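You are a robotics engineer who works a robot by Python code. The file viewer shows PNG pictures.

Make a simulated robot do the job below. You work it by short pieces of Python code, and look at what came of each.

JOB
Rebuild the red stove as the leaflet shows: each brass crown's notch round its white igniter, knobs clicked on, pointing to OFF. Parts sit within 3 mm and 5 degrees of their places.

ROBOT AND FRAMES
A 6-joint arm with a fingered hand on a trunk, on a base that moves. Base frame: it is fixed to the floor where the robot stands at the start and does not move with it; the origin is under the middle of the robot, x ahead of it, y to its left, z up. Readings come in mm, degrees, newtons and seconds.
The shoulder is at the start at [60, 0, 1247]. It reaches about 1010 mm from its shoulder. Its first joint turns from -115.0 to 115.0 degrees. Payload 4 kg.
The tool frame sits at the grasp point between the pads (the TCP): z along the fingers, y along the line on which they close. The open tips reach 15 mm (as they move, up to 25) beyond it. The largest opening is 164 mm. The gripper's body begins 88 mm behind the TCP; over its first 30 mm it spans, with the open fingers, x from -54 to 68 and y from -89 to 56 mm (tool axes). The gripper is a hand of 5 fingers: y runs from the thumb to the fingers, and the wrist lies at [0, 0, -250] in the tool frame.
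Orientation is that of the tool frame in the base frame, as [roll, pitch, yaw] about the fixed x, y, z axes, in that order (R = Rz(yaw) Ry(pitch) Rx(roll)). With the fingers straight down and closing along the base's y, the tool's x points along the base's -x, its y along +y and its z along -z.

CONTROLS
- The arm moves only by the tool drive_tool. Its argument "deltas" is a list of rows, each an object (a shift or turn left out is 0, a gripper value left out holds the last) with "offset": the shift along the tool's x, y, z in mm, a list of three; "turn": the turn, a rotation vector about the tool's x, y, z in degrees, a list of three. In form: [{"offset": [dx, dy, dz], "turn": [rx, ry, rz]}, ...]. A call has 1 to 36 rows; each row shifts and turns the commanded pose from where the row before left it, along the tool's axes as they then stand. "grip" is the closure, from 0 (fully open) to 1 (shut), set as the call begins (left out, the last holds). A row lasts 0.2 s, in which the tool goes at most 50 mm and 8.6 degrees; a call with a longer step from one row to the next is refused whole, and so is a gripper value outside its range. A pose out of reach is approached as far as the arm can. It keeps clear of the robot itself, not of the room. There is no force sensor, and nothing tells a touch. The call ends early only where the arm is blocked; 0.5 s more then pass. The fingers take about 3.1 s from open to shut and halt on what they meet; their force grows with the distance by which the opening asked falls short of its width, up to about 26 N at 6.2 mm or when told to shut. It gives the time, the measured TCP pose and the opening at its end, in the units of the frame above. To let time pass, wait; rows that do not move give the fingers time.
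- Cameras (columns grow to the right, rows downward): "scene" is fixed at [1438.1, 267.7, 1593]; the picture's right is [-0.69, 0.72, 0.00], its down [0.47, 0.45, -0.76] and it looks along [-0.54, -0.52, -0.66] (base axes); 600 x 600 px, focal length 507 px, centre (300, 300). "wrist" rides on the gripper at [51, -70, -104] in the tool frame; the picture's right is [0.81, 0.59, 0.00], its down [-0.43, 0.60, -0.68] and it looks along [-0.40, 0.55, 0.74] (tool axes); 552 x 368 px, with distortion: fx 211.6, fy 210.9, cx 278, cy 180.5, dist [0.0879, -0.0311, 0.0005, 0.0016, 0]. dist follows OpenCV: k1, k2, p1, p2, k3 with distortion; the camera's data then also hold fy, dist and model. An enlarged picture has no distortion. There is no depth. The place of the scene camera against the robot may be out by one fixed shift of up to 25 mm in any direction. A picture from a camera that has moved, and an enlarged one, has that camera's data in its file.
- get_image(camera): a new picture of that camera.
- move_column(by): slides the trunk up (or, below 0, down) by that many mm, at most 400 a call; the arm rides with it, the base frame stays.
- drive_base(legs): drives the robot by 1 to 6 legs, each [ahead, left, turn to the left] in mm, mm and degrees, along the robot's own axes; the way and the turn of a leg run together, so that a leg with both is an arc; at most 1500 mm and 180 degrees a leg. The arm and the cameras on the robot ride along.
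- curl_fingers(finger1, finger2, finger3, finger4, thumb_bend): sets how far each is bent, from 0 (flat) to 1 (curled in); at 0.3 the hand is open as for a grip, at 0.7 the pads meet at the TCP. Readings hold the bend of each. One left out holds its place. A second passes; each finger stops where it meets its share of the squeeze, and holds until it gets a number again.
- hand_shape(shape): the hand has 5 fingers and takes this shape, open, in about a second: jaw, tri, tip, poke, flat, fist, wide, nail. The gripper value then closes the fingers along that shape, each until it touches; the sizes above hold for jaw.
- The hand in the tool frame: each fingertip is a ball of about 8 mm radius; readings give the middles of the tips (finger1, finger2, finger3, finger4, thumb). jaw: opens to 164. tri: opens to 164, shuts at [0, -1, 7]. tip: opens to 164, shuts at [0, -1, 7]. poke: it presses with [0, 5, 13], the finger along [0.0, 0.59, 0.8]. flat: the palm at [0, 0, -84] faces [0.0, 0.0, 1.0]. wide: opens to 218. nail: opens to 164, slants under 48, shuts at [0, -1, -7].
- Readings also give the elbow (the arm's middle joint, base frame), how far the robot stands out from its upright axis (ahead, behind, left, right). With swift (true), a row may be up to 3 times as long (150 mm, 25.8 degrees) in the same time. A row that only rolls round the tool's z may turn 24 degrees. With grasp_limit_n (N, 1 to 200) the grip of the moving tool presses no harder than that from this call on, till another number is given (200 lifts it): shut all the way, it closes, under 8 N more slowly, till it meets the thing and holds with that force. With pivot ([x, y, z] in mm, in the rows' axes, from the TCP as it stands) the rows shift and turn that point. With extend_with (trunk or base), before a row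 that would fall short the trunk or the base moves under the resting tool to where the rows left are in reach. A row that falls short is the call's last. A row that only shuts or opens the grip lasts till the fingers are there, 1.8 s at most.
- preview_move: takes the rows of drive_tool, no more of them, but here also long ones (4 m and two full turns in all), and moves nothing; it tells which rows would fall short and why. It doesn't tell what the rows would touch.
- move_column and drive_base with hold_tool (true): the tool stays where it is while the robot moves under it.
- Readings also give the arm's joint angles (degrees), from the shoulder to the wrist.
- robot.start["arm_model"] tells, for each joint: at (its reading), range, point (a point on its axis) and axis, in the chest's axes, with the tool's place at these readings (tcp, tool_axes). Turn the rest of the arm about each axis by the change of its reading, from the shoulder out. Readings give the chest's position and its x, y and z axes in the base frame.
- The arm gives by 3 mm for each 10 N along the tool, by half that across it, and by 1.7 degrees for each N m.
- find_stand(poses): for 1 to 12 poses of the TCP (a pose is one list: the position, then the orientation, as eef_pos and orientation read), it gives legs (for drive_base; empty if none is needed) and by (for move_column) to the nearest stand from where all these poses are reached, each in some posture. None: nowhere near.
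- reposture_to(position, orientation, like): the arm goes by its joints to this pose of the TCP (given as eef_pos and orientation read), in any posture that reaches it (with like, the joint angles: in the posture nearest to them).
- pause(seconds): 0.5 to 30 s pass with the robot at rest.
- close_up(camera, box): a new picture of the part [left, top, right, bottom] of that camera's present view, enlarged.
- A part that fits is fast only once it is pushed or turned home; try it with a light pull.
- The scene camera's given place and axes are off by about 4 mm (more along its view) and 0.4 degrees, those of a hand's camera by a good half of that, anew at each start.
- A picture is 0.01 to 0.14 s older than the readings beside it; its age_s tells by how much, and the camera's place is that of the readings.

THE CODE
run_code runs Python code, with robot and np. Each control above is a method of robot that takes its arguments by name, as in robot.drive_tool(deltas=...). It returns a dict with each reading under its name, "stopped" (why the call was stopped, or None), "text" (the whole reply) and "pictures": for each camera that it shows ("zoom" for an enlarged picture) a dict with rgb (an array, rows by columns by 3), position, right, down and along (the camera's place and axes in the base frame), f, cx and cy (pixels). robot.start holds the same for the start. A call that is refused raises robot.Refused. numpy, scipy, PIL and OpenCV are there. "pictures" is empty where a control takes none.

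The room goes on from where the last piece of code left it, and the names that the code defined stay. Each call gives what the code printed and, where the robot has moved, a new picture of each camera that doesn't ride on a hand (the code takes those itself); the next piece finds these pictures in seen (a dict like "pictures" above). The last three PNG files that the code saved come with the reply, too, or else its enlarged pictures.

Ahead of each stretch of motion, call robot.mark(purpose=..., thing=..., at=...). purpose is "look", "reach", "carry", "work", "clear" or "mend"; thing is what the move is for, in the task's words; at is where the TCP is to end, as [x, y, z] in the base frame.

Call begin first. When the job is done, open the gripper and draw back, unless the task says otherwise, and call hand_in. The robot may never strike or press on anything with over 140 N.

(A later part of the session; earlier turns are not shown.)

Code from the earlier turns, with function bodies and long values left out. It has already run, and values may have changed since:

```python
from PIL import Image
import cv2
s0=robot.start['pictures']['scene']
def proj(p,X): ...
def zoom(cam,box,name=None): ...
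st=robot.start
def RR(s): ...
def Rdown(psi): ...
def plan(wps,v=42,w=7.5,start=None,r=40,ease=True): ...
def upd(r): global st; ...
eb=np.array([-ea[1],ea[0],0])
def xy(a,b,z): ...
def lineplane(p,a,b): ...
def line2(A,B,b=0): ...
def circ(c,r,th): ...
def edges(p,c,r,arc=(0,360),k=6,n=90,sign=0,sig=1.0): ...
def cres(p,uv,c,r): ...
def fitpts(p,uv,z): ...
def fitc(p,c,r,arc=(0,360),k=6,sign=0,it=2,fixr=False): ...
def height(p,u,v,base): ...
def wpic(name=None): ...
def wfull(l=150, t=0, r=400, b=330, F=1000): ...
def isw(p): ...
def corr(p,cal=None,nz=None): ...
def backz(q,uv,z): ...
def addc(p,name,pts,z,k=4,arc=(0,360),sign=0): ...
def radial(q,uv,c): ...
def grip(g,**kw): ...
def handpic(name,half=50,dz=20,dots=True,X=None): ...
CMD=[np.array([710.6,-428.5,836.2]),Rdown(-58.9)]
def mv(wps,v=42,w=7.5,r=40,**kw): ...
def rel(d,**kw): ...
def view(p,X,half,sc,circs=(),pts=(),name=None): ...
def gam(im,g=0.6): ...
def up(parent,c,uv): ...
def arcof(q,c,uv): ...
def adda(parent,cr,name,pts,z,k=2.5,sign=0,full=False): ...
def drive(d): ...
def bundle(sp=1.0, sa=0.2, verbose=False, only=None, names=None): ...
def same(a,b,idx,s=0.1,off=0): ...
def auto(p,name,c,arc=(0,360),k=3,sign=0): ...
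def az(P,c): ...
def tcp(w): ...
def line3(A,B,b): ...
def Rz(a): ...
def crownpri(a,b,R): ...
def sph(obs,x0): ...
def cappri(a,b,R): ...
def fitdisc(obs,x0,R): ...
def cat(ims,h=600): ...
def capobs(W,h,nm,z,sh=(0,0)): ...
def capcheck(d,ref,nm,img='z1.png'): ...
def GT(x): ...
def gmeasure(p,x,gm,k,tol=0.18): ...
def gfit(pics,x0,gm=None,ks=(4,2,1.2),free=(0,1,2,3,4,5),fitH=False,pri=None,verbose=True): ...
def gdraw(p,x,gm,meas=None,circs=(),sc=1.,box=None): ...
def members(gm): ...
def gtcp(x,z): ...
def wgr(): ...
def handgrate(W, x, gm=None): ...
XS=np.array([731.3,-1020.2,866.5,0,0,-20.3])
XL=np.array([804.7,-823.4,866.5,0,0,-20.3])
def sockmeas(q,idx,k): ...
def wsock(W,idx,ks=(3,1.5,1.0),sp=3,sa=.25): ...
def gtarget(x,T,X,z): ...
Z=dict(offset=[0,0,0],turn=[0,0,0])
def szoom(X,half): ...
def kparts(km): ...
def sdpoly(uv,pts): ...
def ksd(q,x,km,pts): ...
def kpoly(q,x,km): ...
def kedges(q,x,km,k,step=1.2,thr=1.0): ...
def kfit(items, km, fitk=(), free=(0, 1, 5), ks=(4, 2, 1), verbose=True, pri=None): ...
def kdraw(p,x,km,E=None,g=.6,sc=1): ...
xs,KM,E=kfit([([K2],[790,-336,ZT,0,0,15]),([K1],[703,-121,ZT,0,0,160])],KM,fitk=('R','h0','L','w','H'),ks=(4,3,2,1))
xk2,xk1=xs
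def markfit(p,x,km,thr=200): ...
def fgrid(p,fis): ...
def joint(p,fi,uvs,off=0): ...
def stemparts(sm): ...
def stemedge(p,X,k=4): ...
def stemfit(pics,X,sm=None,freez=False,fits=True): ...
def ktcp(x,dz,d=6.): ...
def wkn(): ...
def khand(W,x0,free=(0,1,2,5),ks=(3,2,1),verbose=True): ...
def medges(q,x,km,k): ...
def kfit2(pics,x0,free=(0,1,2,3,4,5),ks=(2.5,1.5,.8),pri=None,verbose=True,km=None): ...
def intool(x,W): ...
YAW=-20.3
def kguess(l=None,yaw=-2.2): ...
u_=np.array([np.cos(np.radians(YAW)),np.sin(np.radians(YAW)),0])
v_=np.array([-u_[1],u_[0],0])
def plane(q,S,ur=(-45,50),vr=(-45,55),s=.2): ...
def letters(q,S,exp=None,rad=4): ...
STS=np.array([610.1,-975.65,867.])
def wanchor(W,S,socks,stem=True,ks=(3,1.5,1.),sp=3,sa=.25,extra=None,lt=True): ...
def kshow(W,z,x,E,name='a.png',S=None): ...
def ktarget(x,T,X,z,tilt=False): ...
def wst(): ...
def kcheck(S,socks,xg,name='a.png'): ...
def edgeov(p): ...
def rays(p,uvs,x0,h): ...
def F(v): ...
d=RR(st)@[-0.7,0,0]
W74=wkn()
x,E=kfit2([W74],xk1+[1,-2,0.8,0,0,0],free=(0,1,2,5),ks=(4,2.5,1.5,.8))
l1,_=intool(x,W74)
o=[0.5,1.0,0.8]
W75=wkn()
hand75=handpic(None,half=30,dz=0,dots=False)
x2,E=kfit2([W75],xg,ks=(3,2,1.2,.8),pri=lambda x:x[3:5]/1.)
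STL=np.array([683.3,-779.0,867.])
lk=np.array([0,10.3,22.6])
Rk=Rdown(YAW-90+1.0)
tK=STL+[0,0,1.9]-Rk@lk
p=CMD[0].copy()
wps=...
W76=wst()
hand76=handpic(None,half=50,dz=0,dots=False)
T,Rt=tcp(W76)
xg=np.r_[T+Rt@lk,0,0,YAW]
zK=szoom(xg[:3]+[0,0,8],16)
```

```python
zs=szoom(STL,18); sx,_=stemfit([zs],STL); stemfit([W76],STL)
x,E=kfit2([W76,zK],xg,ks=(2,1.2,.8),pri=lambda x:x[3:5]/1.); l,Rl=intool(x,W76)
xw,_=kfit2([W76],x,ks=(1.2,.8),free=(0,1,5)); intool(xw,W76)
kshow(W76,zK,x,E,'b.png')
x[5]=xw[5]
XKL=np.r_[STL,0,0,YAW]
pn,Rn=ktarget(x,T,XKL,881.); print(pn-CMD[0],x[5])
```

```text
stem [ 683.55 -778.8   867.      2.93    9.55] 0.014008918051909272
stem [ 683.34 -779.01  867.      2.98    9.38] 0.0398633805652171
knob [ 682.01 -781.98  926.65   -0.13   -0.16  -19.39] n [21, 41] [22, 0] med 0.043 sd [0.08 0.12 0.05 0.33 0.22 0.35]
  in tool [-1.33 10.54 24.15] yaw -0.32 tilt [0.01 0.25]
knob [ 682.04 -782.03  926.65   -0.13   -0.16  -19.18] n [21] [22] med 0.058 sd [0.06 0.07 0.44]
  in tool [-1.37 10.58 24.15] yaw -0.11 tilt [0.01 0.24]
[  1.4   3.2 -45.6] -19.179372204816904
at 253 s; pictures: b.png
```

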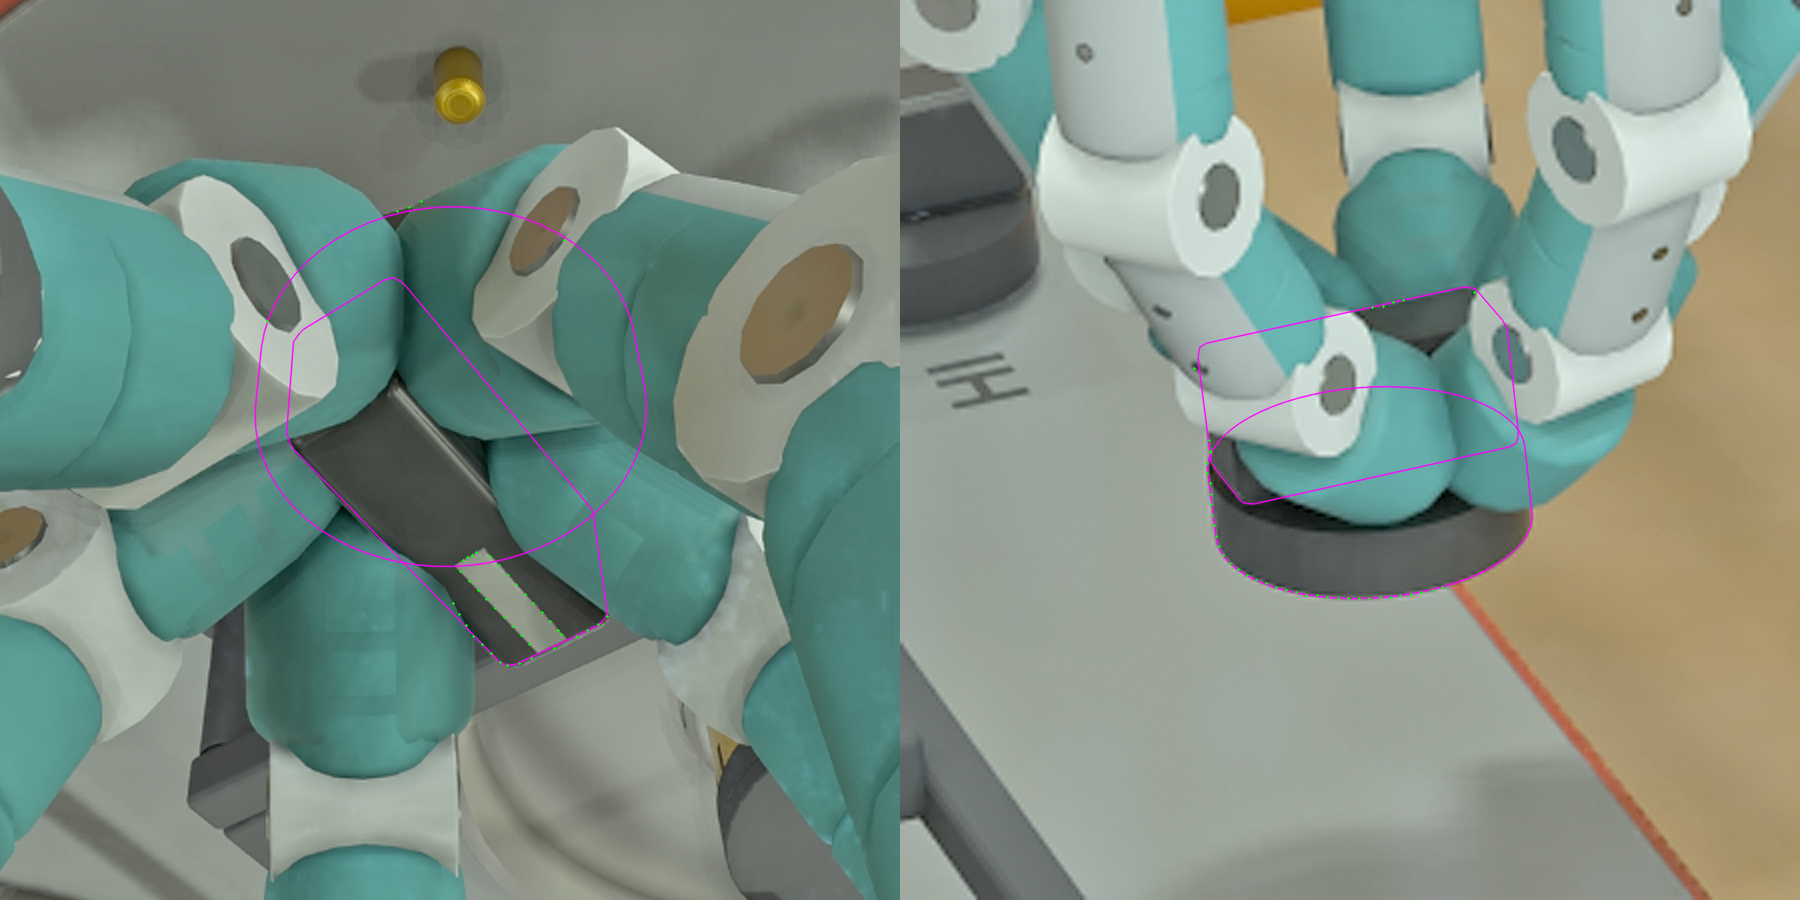

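```python
STL=np.array([683.4,-778.95,867.])
pn=pn-[0.6,0.9,0]
mv([(pn+[0,0,20],Rn),(pn,None)],v=14,r=8)
W77=wst(); z77=szoom(STL+[0,0,18],18)
ms=wanchor(W77,STL,[1,2],stem=False)
T,Rt=tcp(W77); xg=np.r_[T+Rt@l,0,0,YAW]
x,E=kfit2([W77,z77],xg,ks=(2,1.2,.8),pri=lambda x:x[3:5]/.4); intool(x,W77)
xw,_=kfit2([W77],xg,ks=(2,1.2,.8),free=(0,1,5)); intool(xw,W77)
print('err u,v',(x[:3]-STL)@u_,(x[:3]-STL)@v_,'wrist only',(xw[:3]-STL)@u_,(xw[:3]-STL)@v_,'knob-CMD',x[2]-CMD[0][2])
kshow(W77,z77,x,E,S=STL)
```

```text
t 254.8 stopped None pos [674.7, -772.9, 906.2] ori [179.9, 0.1, 69.8] w 17.3 bend [0.69, 0.68, 0.68, 0.69, 0.66] j [31.0, 43.5, 0.0, 91.0, -0.2, 45.3, -10.1] base [106.6, -470.9, 0.5] chest [110.3, -476.7, 1183.2]
  read-cmd [0.3 0.4 1.8] [-0.1 -0.1  0.2]
nz [-1.7  -0.99  0.26  0.3  -0.05  0.32] sock 38 letters 3 extra 0 sd [0.53 0.48 0.59]
knob [ 683.66 -778.5   883.06    0.14   -0.57  -20.  ] n [20, 46] [24, 0] med 0.053 sd [0.08 0.11 0.05 0.29 0.23 0.34]
  in tool [-1.71 11.4  23.08] yaw -0.12 tilt [ 0.06 -0.53]
knob [ 684.16 -779.3   881.99    0.      0.    -20.25] n [19] [24] med 0.067 sd [0.06 0.07 0.4 ]
  in tool [-2.3  12.14 24.15] yaw -0.37 tilt [0.2  0.04]
err u,v 0.08845426245441845 0.5121719878809416 wrist only 0.8295878854022465 -0.06199915652075201 knob-CMD -21.289150107531214
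at 255 s; pictures: scene, a.png
```

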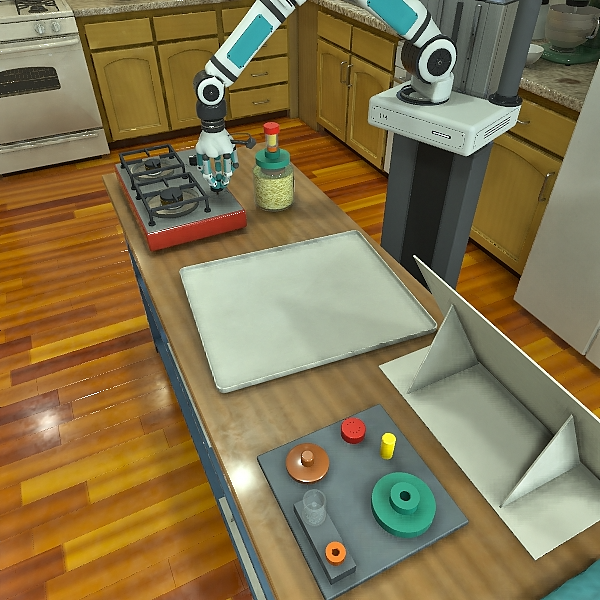

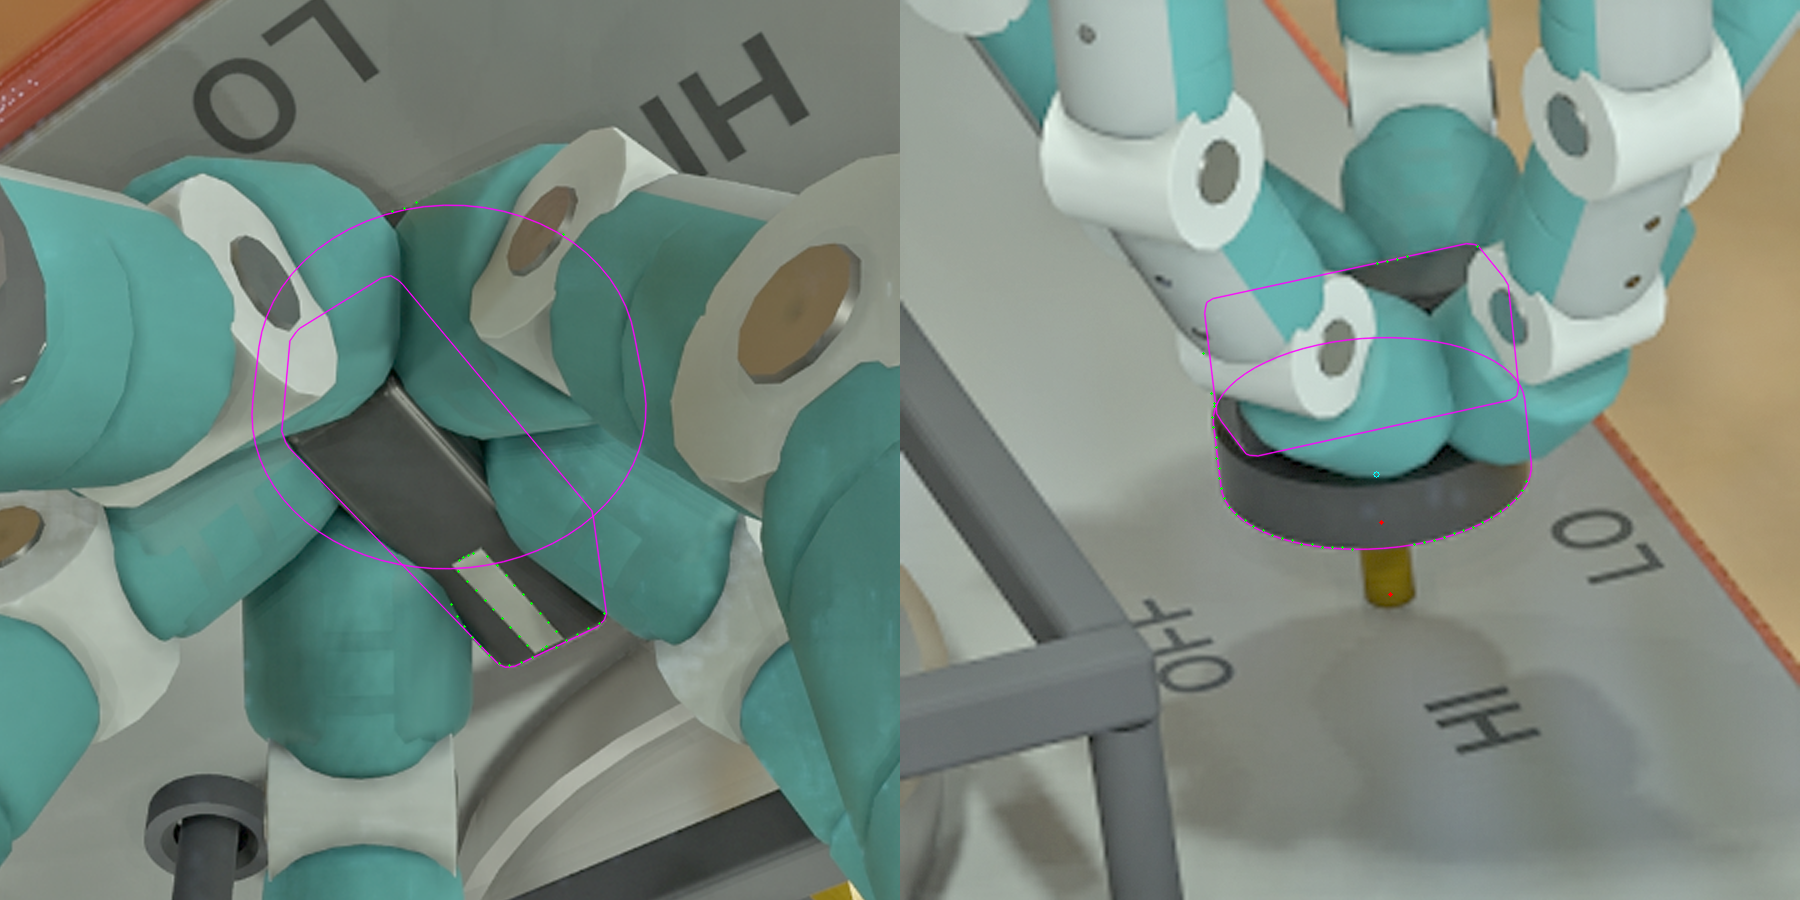

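```python
robot.mark(purpose='work',thing='knob',at=[float(CMD[0][0]),float(CMD[0][1]),892.])
rel([0,0,-12],v=2.5)
def kscene(S,z0,name='a.png'):
    z=szoom(S+[0,0,14],18)
    xs,Es=kfit2([z],np.r_[S[:2],z0,0,0,YAW],free=(0,1,2,3,4),ks=(3,2,1.2,.8),pri=lambda x:np.r_[((x[:3]-S)@v_)/.1,x[3:5]/1.])
    print('u,v,z',((xs[:3]-S)@np.array([u_,v_,[0,0,1]]).T).round(2),'knob-CMD',round(xs[2]-CMD[0][2],2))
    Image.fromarray(kdraw(z,xs,KM,Es[0],sc=1.3)).save(name); return z,xs
z78,xs=kscene(STL,871); free_off=xs[2]-CMD[0][2]
```

```text
t 256.5 stopped None pos [674.7, -774.0, 892.6] ori [179.9, 0.1, 69.8] w 17.0 bend [0.69, 0.68, 0.68, 0.69, 0.66] j [31.0, 44.9, 0.0, 90.8, -0.2, 44.1, -10.1] base [106.6, -470.9, 0.5] chest [110.2, -476.7, 1183.2]
  read-cmd [ 0.3 -0.7  0.2] [-0.1 -0.1  0.2]
knob [ 683.39 -778.95  870.24   -0.03   -0.69  -20.3 ] n [52] [0] med 0.038 sd [0.08 0.09 0.12 0.4  0.26]
u,v,z [-0.  -0.   3.2] knob-CMD -22.11
at 256 s; pictures: scene, a.png
```

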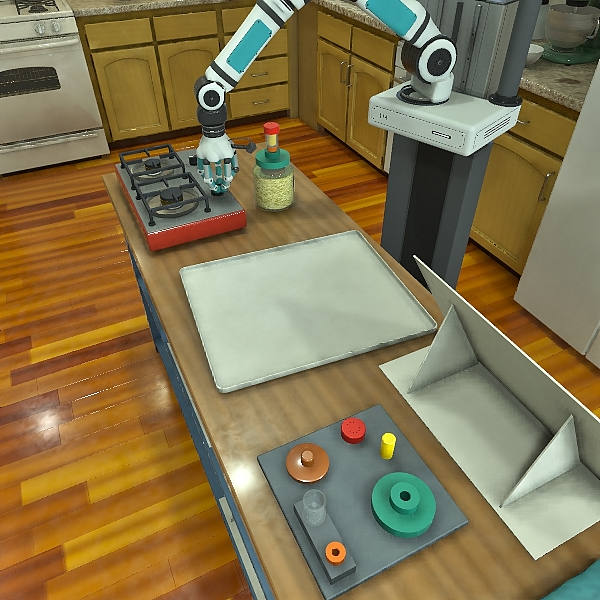

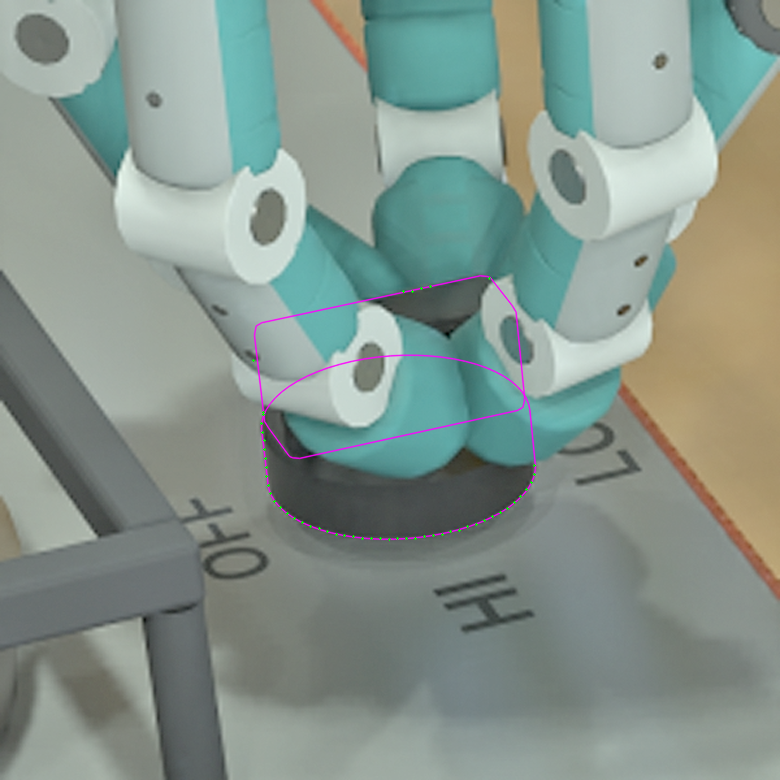

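```python
rel([0,0,-11],v=2.5)
z79,xs=kscene(STL,869,'b.png'); zhome=xs[2]
if zhome<869.4:
    rel([0,0,zhome-free_off+1.5-CMD[0][2]],v=4)
    z80,xs=kscene(STL,869); print('free offset',free_off)
print(st['fingertips'])
```

```text
t 258.0 stopped None pos [674.6, -773.4, 891.6] ori [179.6, 0.2, 69.8] w 18.0 bend [0.7, 0.69, 0.68, 0.69, 0.66] j [31.0, 45.4, 0.0, 90.4, -0.2, 43.8, -10.1] base [106.6, -470.9, 0.5] chest [107.1, -475.6, 1184.0]
  read-cmd [ 0.2 -0.1 10.2] [-0.3 -0.3  0.2]
knob [ 683.42 -778.96  868.78   -0.25   -0.18  -20.3 ] n [51] [0] med 0.027 sd [0.08 0.09 0.12 0.41 0.28]
u,v,z [ 0.  -0.   1.8] knob-CMD -12.57
t 259.0 stopped None pos [675.1, -774.1, 890.5] ori [-179.9, 0.2, 69.7] w 17.5 bend [0.7, 0.69, 0.68, 0.69, 0.66] j [31.0, 45.0, 0.0, 90.7, -0.3, 44.2, -10.0] base [106.7, -471.0, 0.5] chest [108.6, -477.4, 1183.1]
  read-cmd [ 0.7 -0.8 -1.9] [-0.2  0.2  0.1]
knob [ 683.39 -778.95  868.79    0.03    0.22  -20.3 ] n [51] [0] med 0.033 sd [0.08 0.09 0.12 0.4  0.26]
u,v,z [-0.  -0.   1.8] knob-CMD -23.6
free offset -22.10884179932998
[[10.2, -0.9, 5.8], [9.7, 10.3, 3.4], [-12.1, 9.7, 4.0], [-12.3, -2.4, 5.6], [0.2, -12.3, 4.3]]
at 259 s; pictures: scene, b.png, a.png
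```

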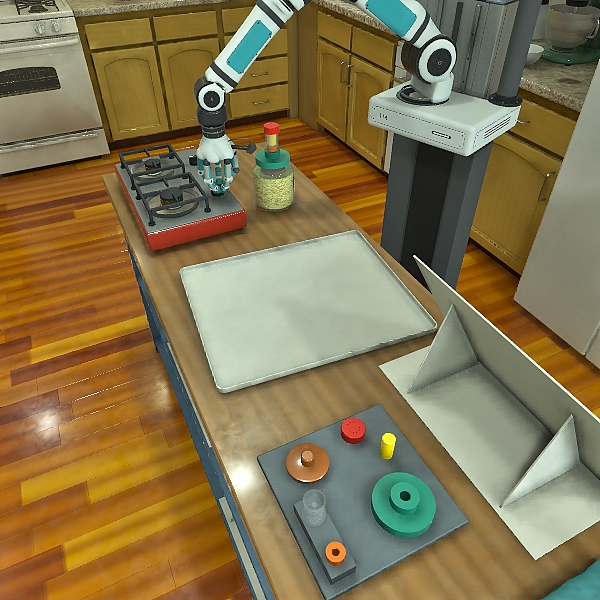

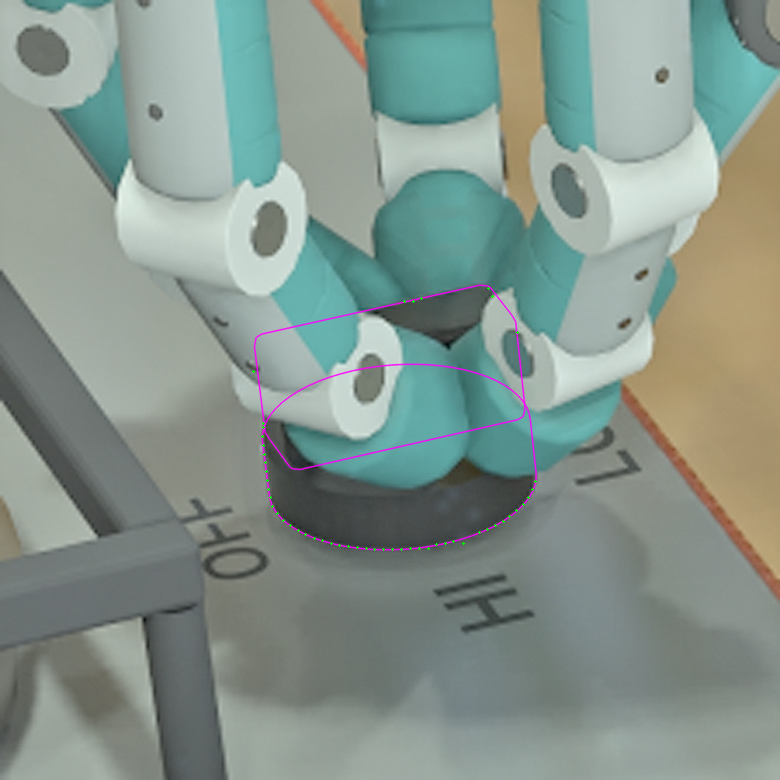

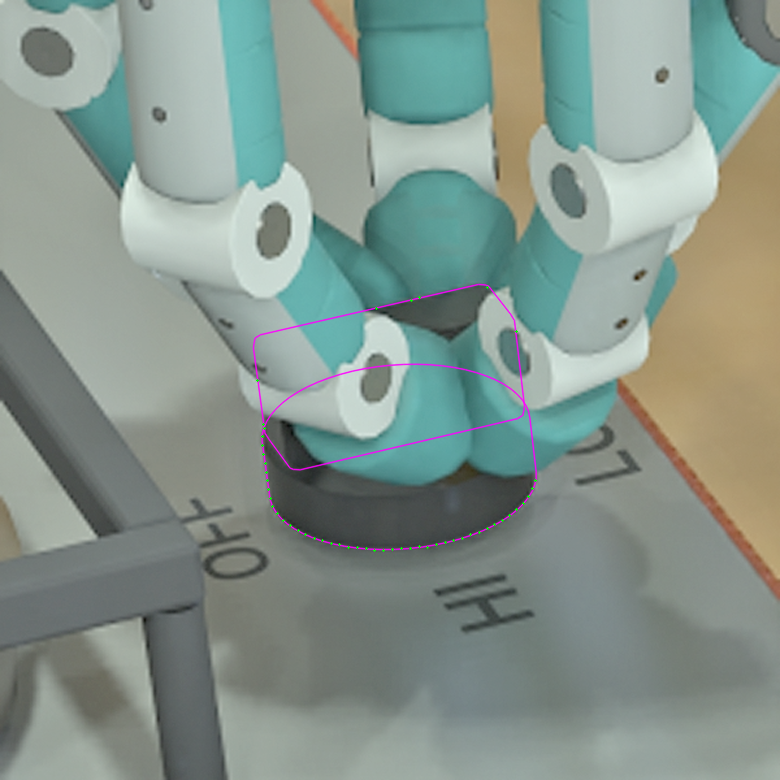

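```python
robot.mark(purpose='clear',thing='knob',at=[690.,-690.,1090.])
upd(robot.drive_tool(deltas=[Z]*3,grip=0.80)); print(st['fingertips'])
z81=szoom(STL+[0,0,14],18)
# how far the hand sprang up when it let go
a=cv2.cvtColor(z80['rgb'],cv2.COLOR_RGB2GRAY)
p=CMD[0].copy()
mv([(p+[-0.3,-1.0,6],None),(p+[0,0,60],None)],v=18,r=4)
W82=wst(); z82=szoom(STL+[0,0,12],16)
xs,Es=kfit2([z82],np.r_[STL[:2],868.8,0,0,YAW],free=(0,1,2,3,4,5),ks=(2,1.2,.8),pri=lambda x:np.r_[((x[:3]-STL)@v_)/.1,x[3:5]/1.])
Image.fromarray(cat([gam(W82['rgb'],.7),kdraw(z82,xs,KM,Es[0],sc=1.5)],850)).save('a.png')
```

```text
t 260.8 stopped None pos [675.3, -774.9, 894.1] ori [179.9, 0.3, 69.8] w 44.7 bend [0.6, 0.59, 0.59, 0.59, 0.59] j [31.0, 44.9, 0.0, 90.7, -0.2, 44.2, -10.1] base [106.6, -470.9, 0.5] chest [108.6, -477.2, 1183.4]
[[27.9, -9.4, 5.4], [18.1, 24.1, 6.5], [-17.8, 23.4, 6.8], [-28.5, -8.4, 6.4], [-0.6, -30.4, 6.0]]
t 262.2 stopped None pos [674.8, -772.7, 953.4] ori [179.8, 0.3, 69.8] w 44.4 bend [0.59, 0.59, 0.59, 0.59, 0.59] j [30.9, 38.7, 0.0, 91.2, -0.2, 49.8, -10.0] base [106.6, -470.9, 0.5] chest [108.4, -477.1, 1183.4]
  read-cmd [0.4 0.6 1. ] [-0.4 -0.1  0.2]
knob [ 683.48 -778.99  868.92   -0.39   -0.02  -19.78] n [106] [26] med 0.063 sd [0.07 0.09 0.08 0.28 0.16 0.42]
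at 262 s; pictures: scene, a.png
```

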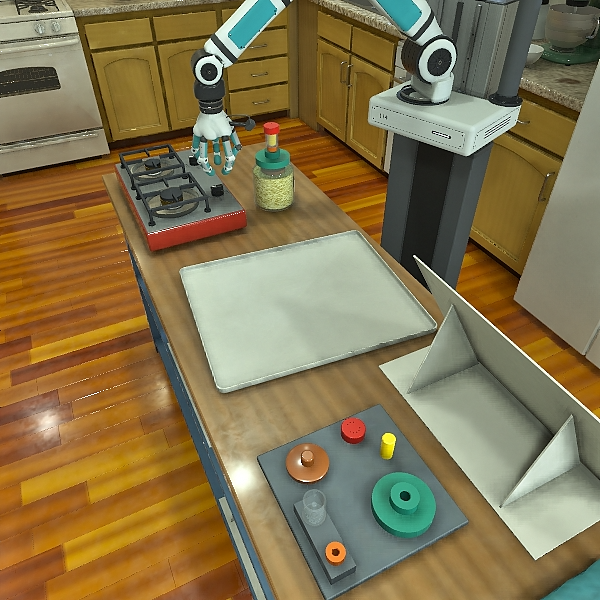

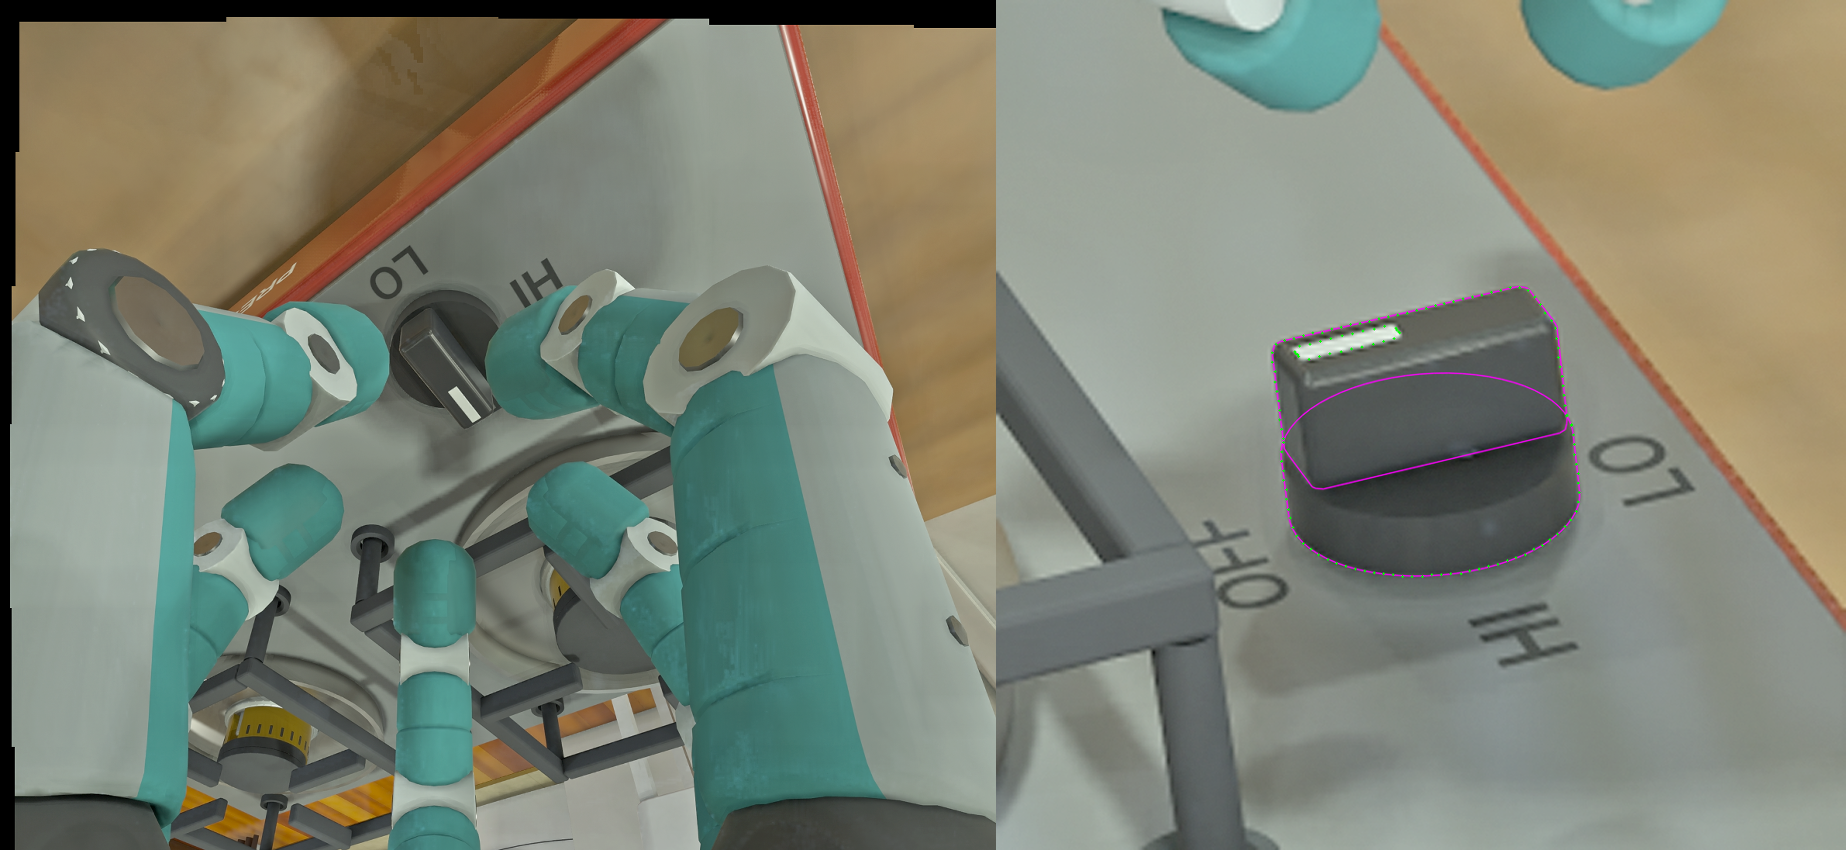

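```python
robot.mark(purpose='clear',thing='red stove',at=[715.,-600.,1100.])
mv([(np.array([690,-750,1030.]),None),(np.array([715,-600,1100.]),None)],v=22,r=50,grip=0.0)
F1=szoom([790,-820,885],42); F2=szoom([715,-1015,885],38); F0=zoom('scene',[105,110,305,260])
gfit([F1],np.array(XL,float)+[0,0,1.4,0,0,0],ks=(2,1.5,1.2),free=(0,1,3,4,5));gfit([F2],np.array(XS,float)+[0,0,1.4,0,0,0],ks=(2,1.5,1.2),free=(0,1,3,4,5))
for S in (STL,STS):
    z=szoom(S+[0,0,12],16); kfit2([z],np.r_[S[:2],868.9,0,0,YAW],ks=(2,1.2,.8),pri=lambda x:np.r_[((x[:3]-S)@v_)/.1,x[3:5]/1.])
def ov(p,cs):
    im=cv2.resize(gam(p['rgb'],.75),None,fx=1.5,fy=1.5,interpolation=cv2.INTER_CUBIC)
    for c in cs:
        for a in proj(corr(p),circ(np.array(c[:3]),c[3],np.linspace(0,2*np.pi,49)[:-1]))*1.5: cv2.circle(im,(int(a[0]),int(a[1])),1,(255,0,255),-1)
    return im
Image.fromarray(np.hstack([ov(F1,[[804.4,-824,899.5,30],[804.4,-824,881.3,73.8]]),ov(F2,[[730.8,-1021,899.5,23],[730.8,-1021,881.3,63.9]])])).save('a.png')
Image.fromarray(cv2.resize(F0['rgb'],None,fx=2,fy=2,interpolation=cv2.INTER_CUBIC)).save('b.png')
Image.fromarray(np.hstack([s0['rgb'],robot.get_image(camera='scene')['pictures']['scene']['rgb']])).save('c.png')
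```

```text
t 265.4 stopped None pos [715.7, -597.9, 1099.3] ori [179.8, 0.4, 69.8] w 216.7 bend [0.0, 0.0, 0.08, 0.0, 0.0] j [13.1, 23.9, 0.0, 91.6, -0.3, 64.2, 7.8] base [106.6, -471.0, 0.5] chest [109.6, -475.5, 1182.9]
  read-cmd [ 0.7  2.1 -0.7] [-0.4 -0.   0.2]
grate [ 804.53 -822.4   867.9     0.02    0.03  -20.12] H 44.7 n [70] med mm 0.09 sd [0.09 0.13 0.06 0.09 0.06] w [0.99]
grate [  732.02 -1020.47   867.9      0.04     0.02   -20.18] H 44.7 n [67] med mm 0.08 sd [0.11 0.13 0.05 0.08 0.08] w [0.98]
knob [ 683.47 -778.98  868.99   -0.68    0.07  -20.13] n [102] [26] med 0.058 sd [0.07 0.08 0.08 0.31 0.15 0.42]
knob [ 610.18 -975.68  869.01   -0.46   -0.04  -19.62] n [94] [26] med 0.068 sd [0.07 0.09 0.08 0.3  0.15 0.53]
at 265 s; pictures: scene, a.png, b.png, c.png
```

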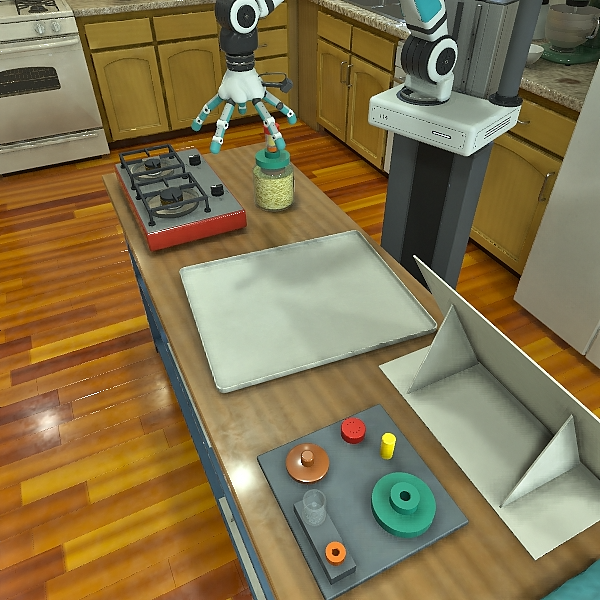

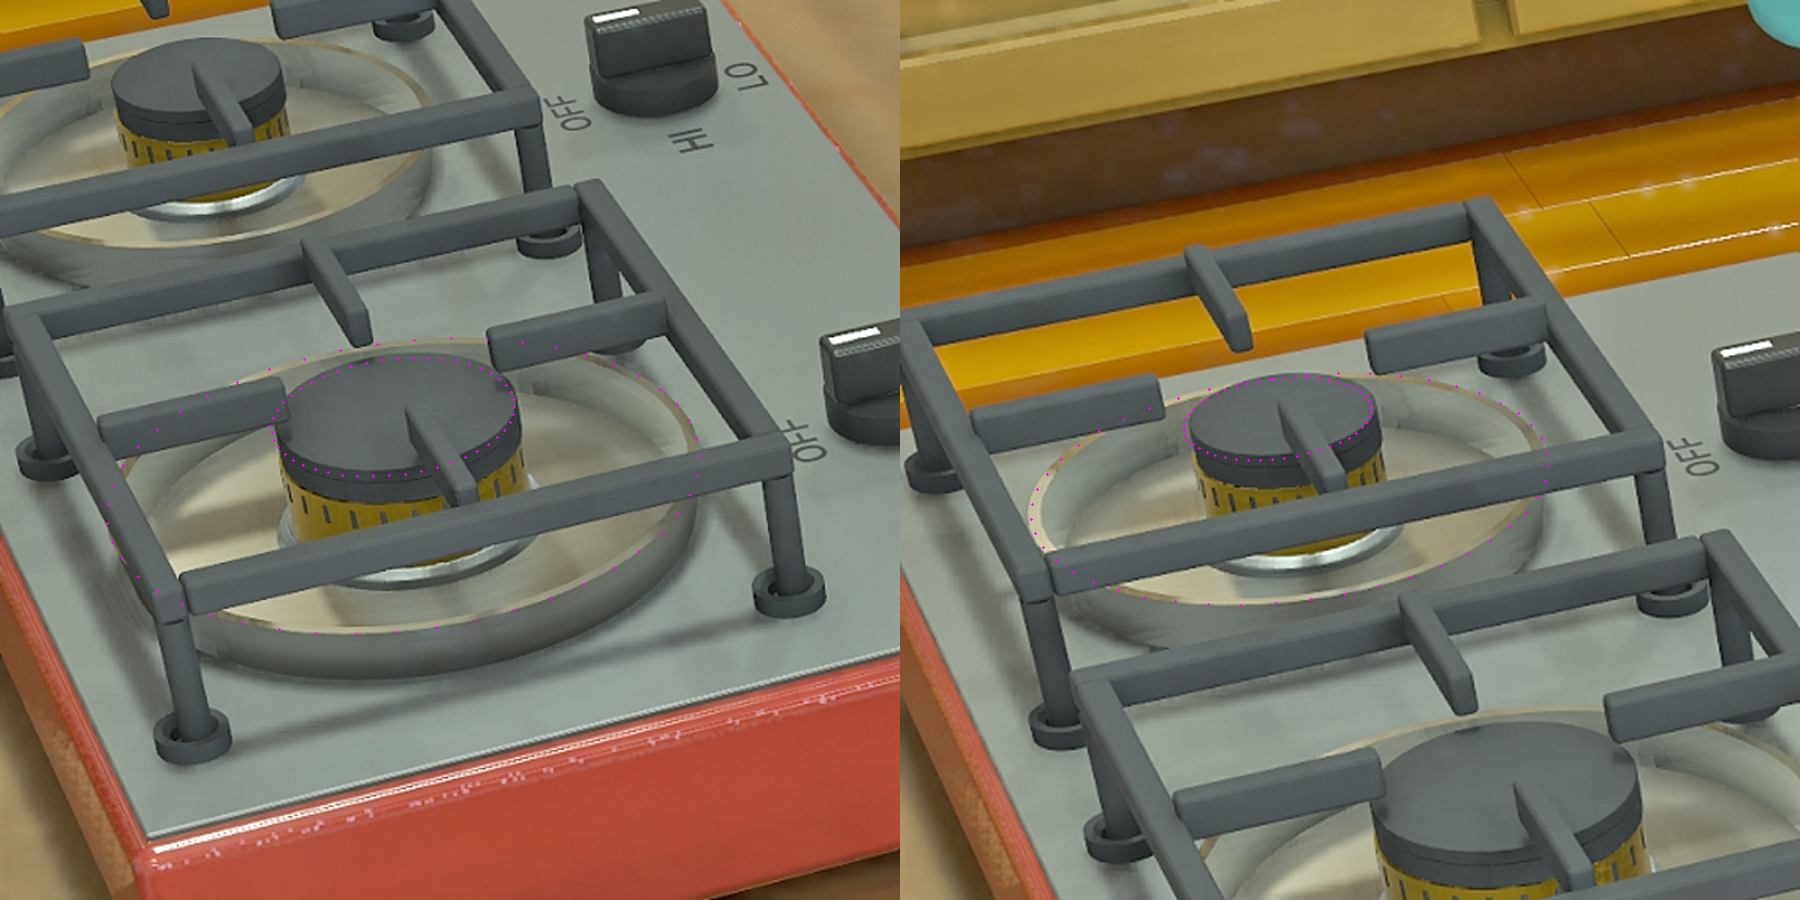

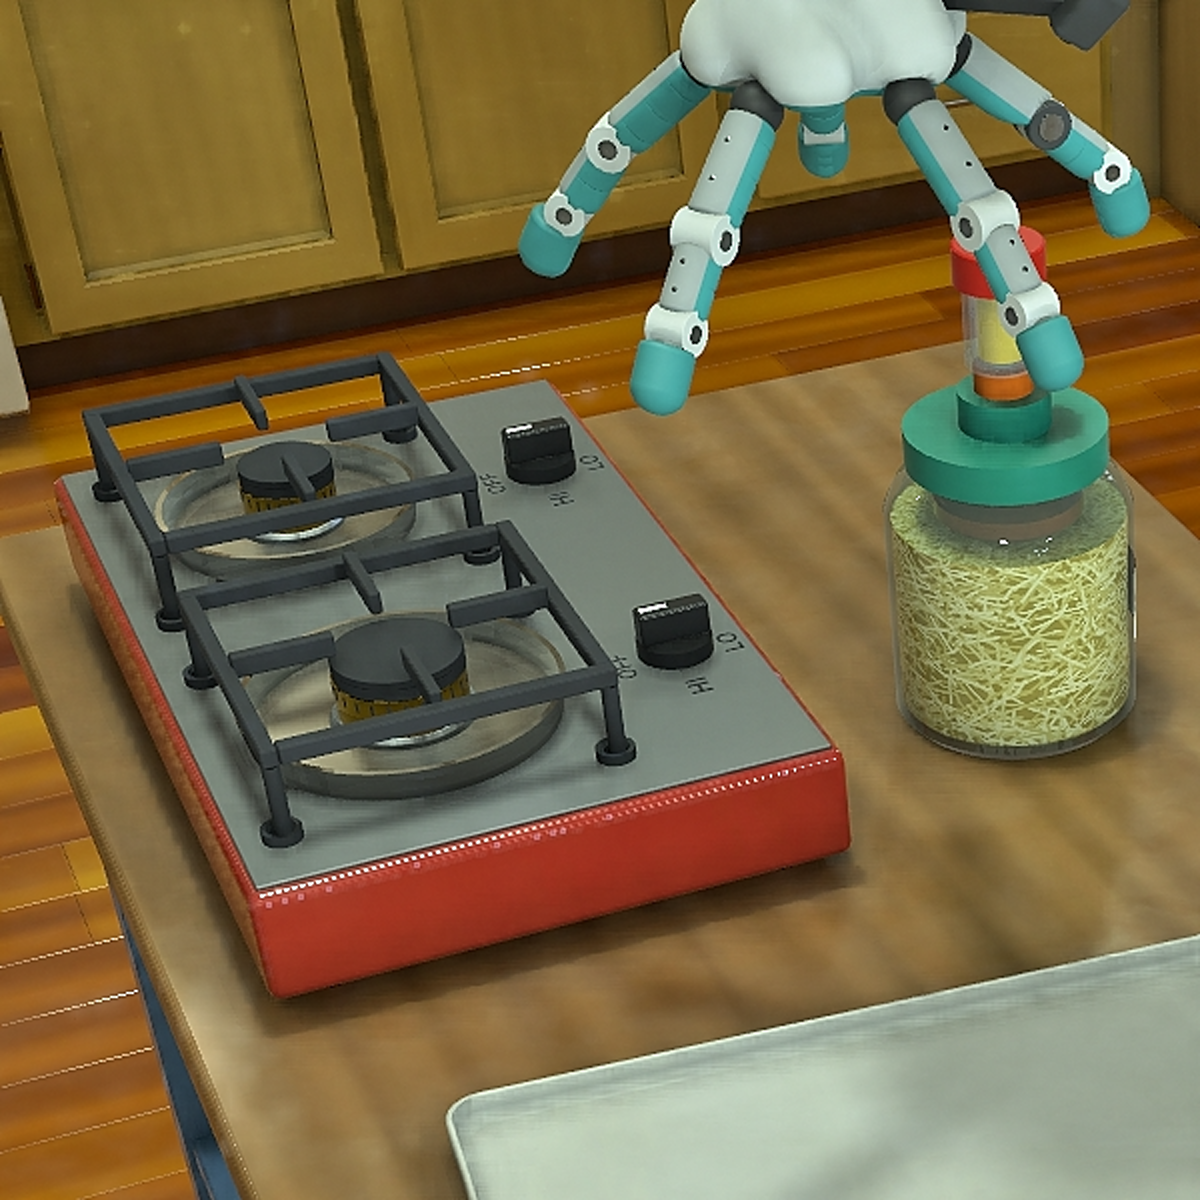

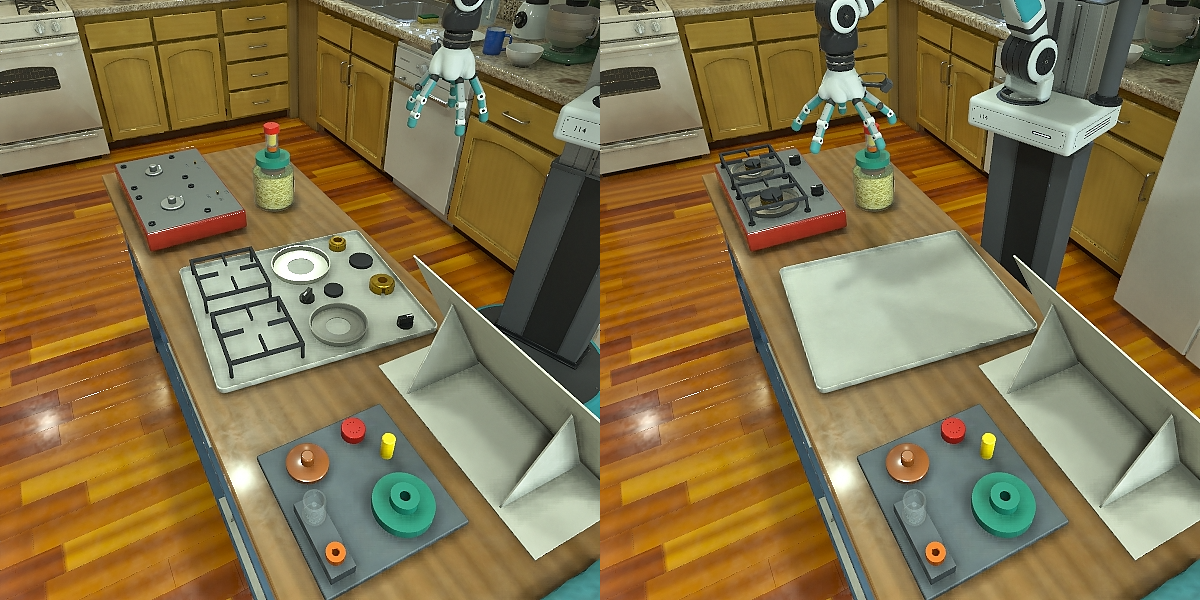

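Request:
hand_in()

```text
Handed in.
```

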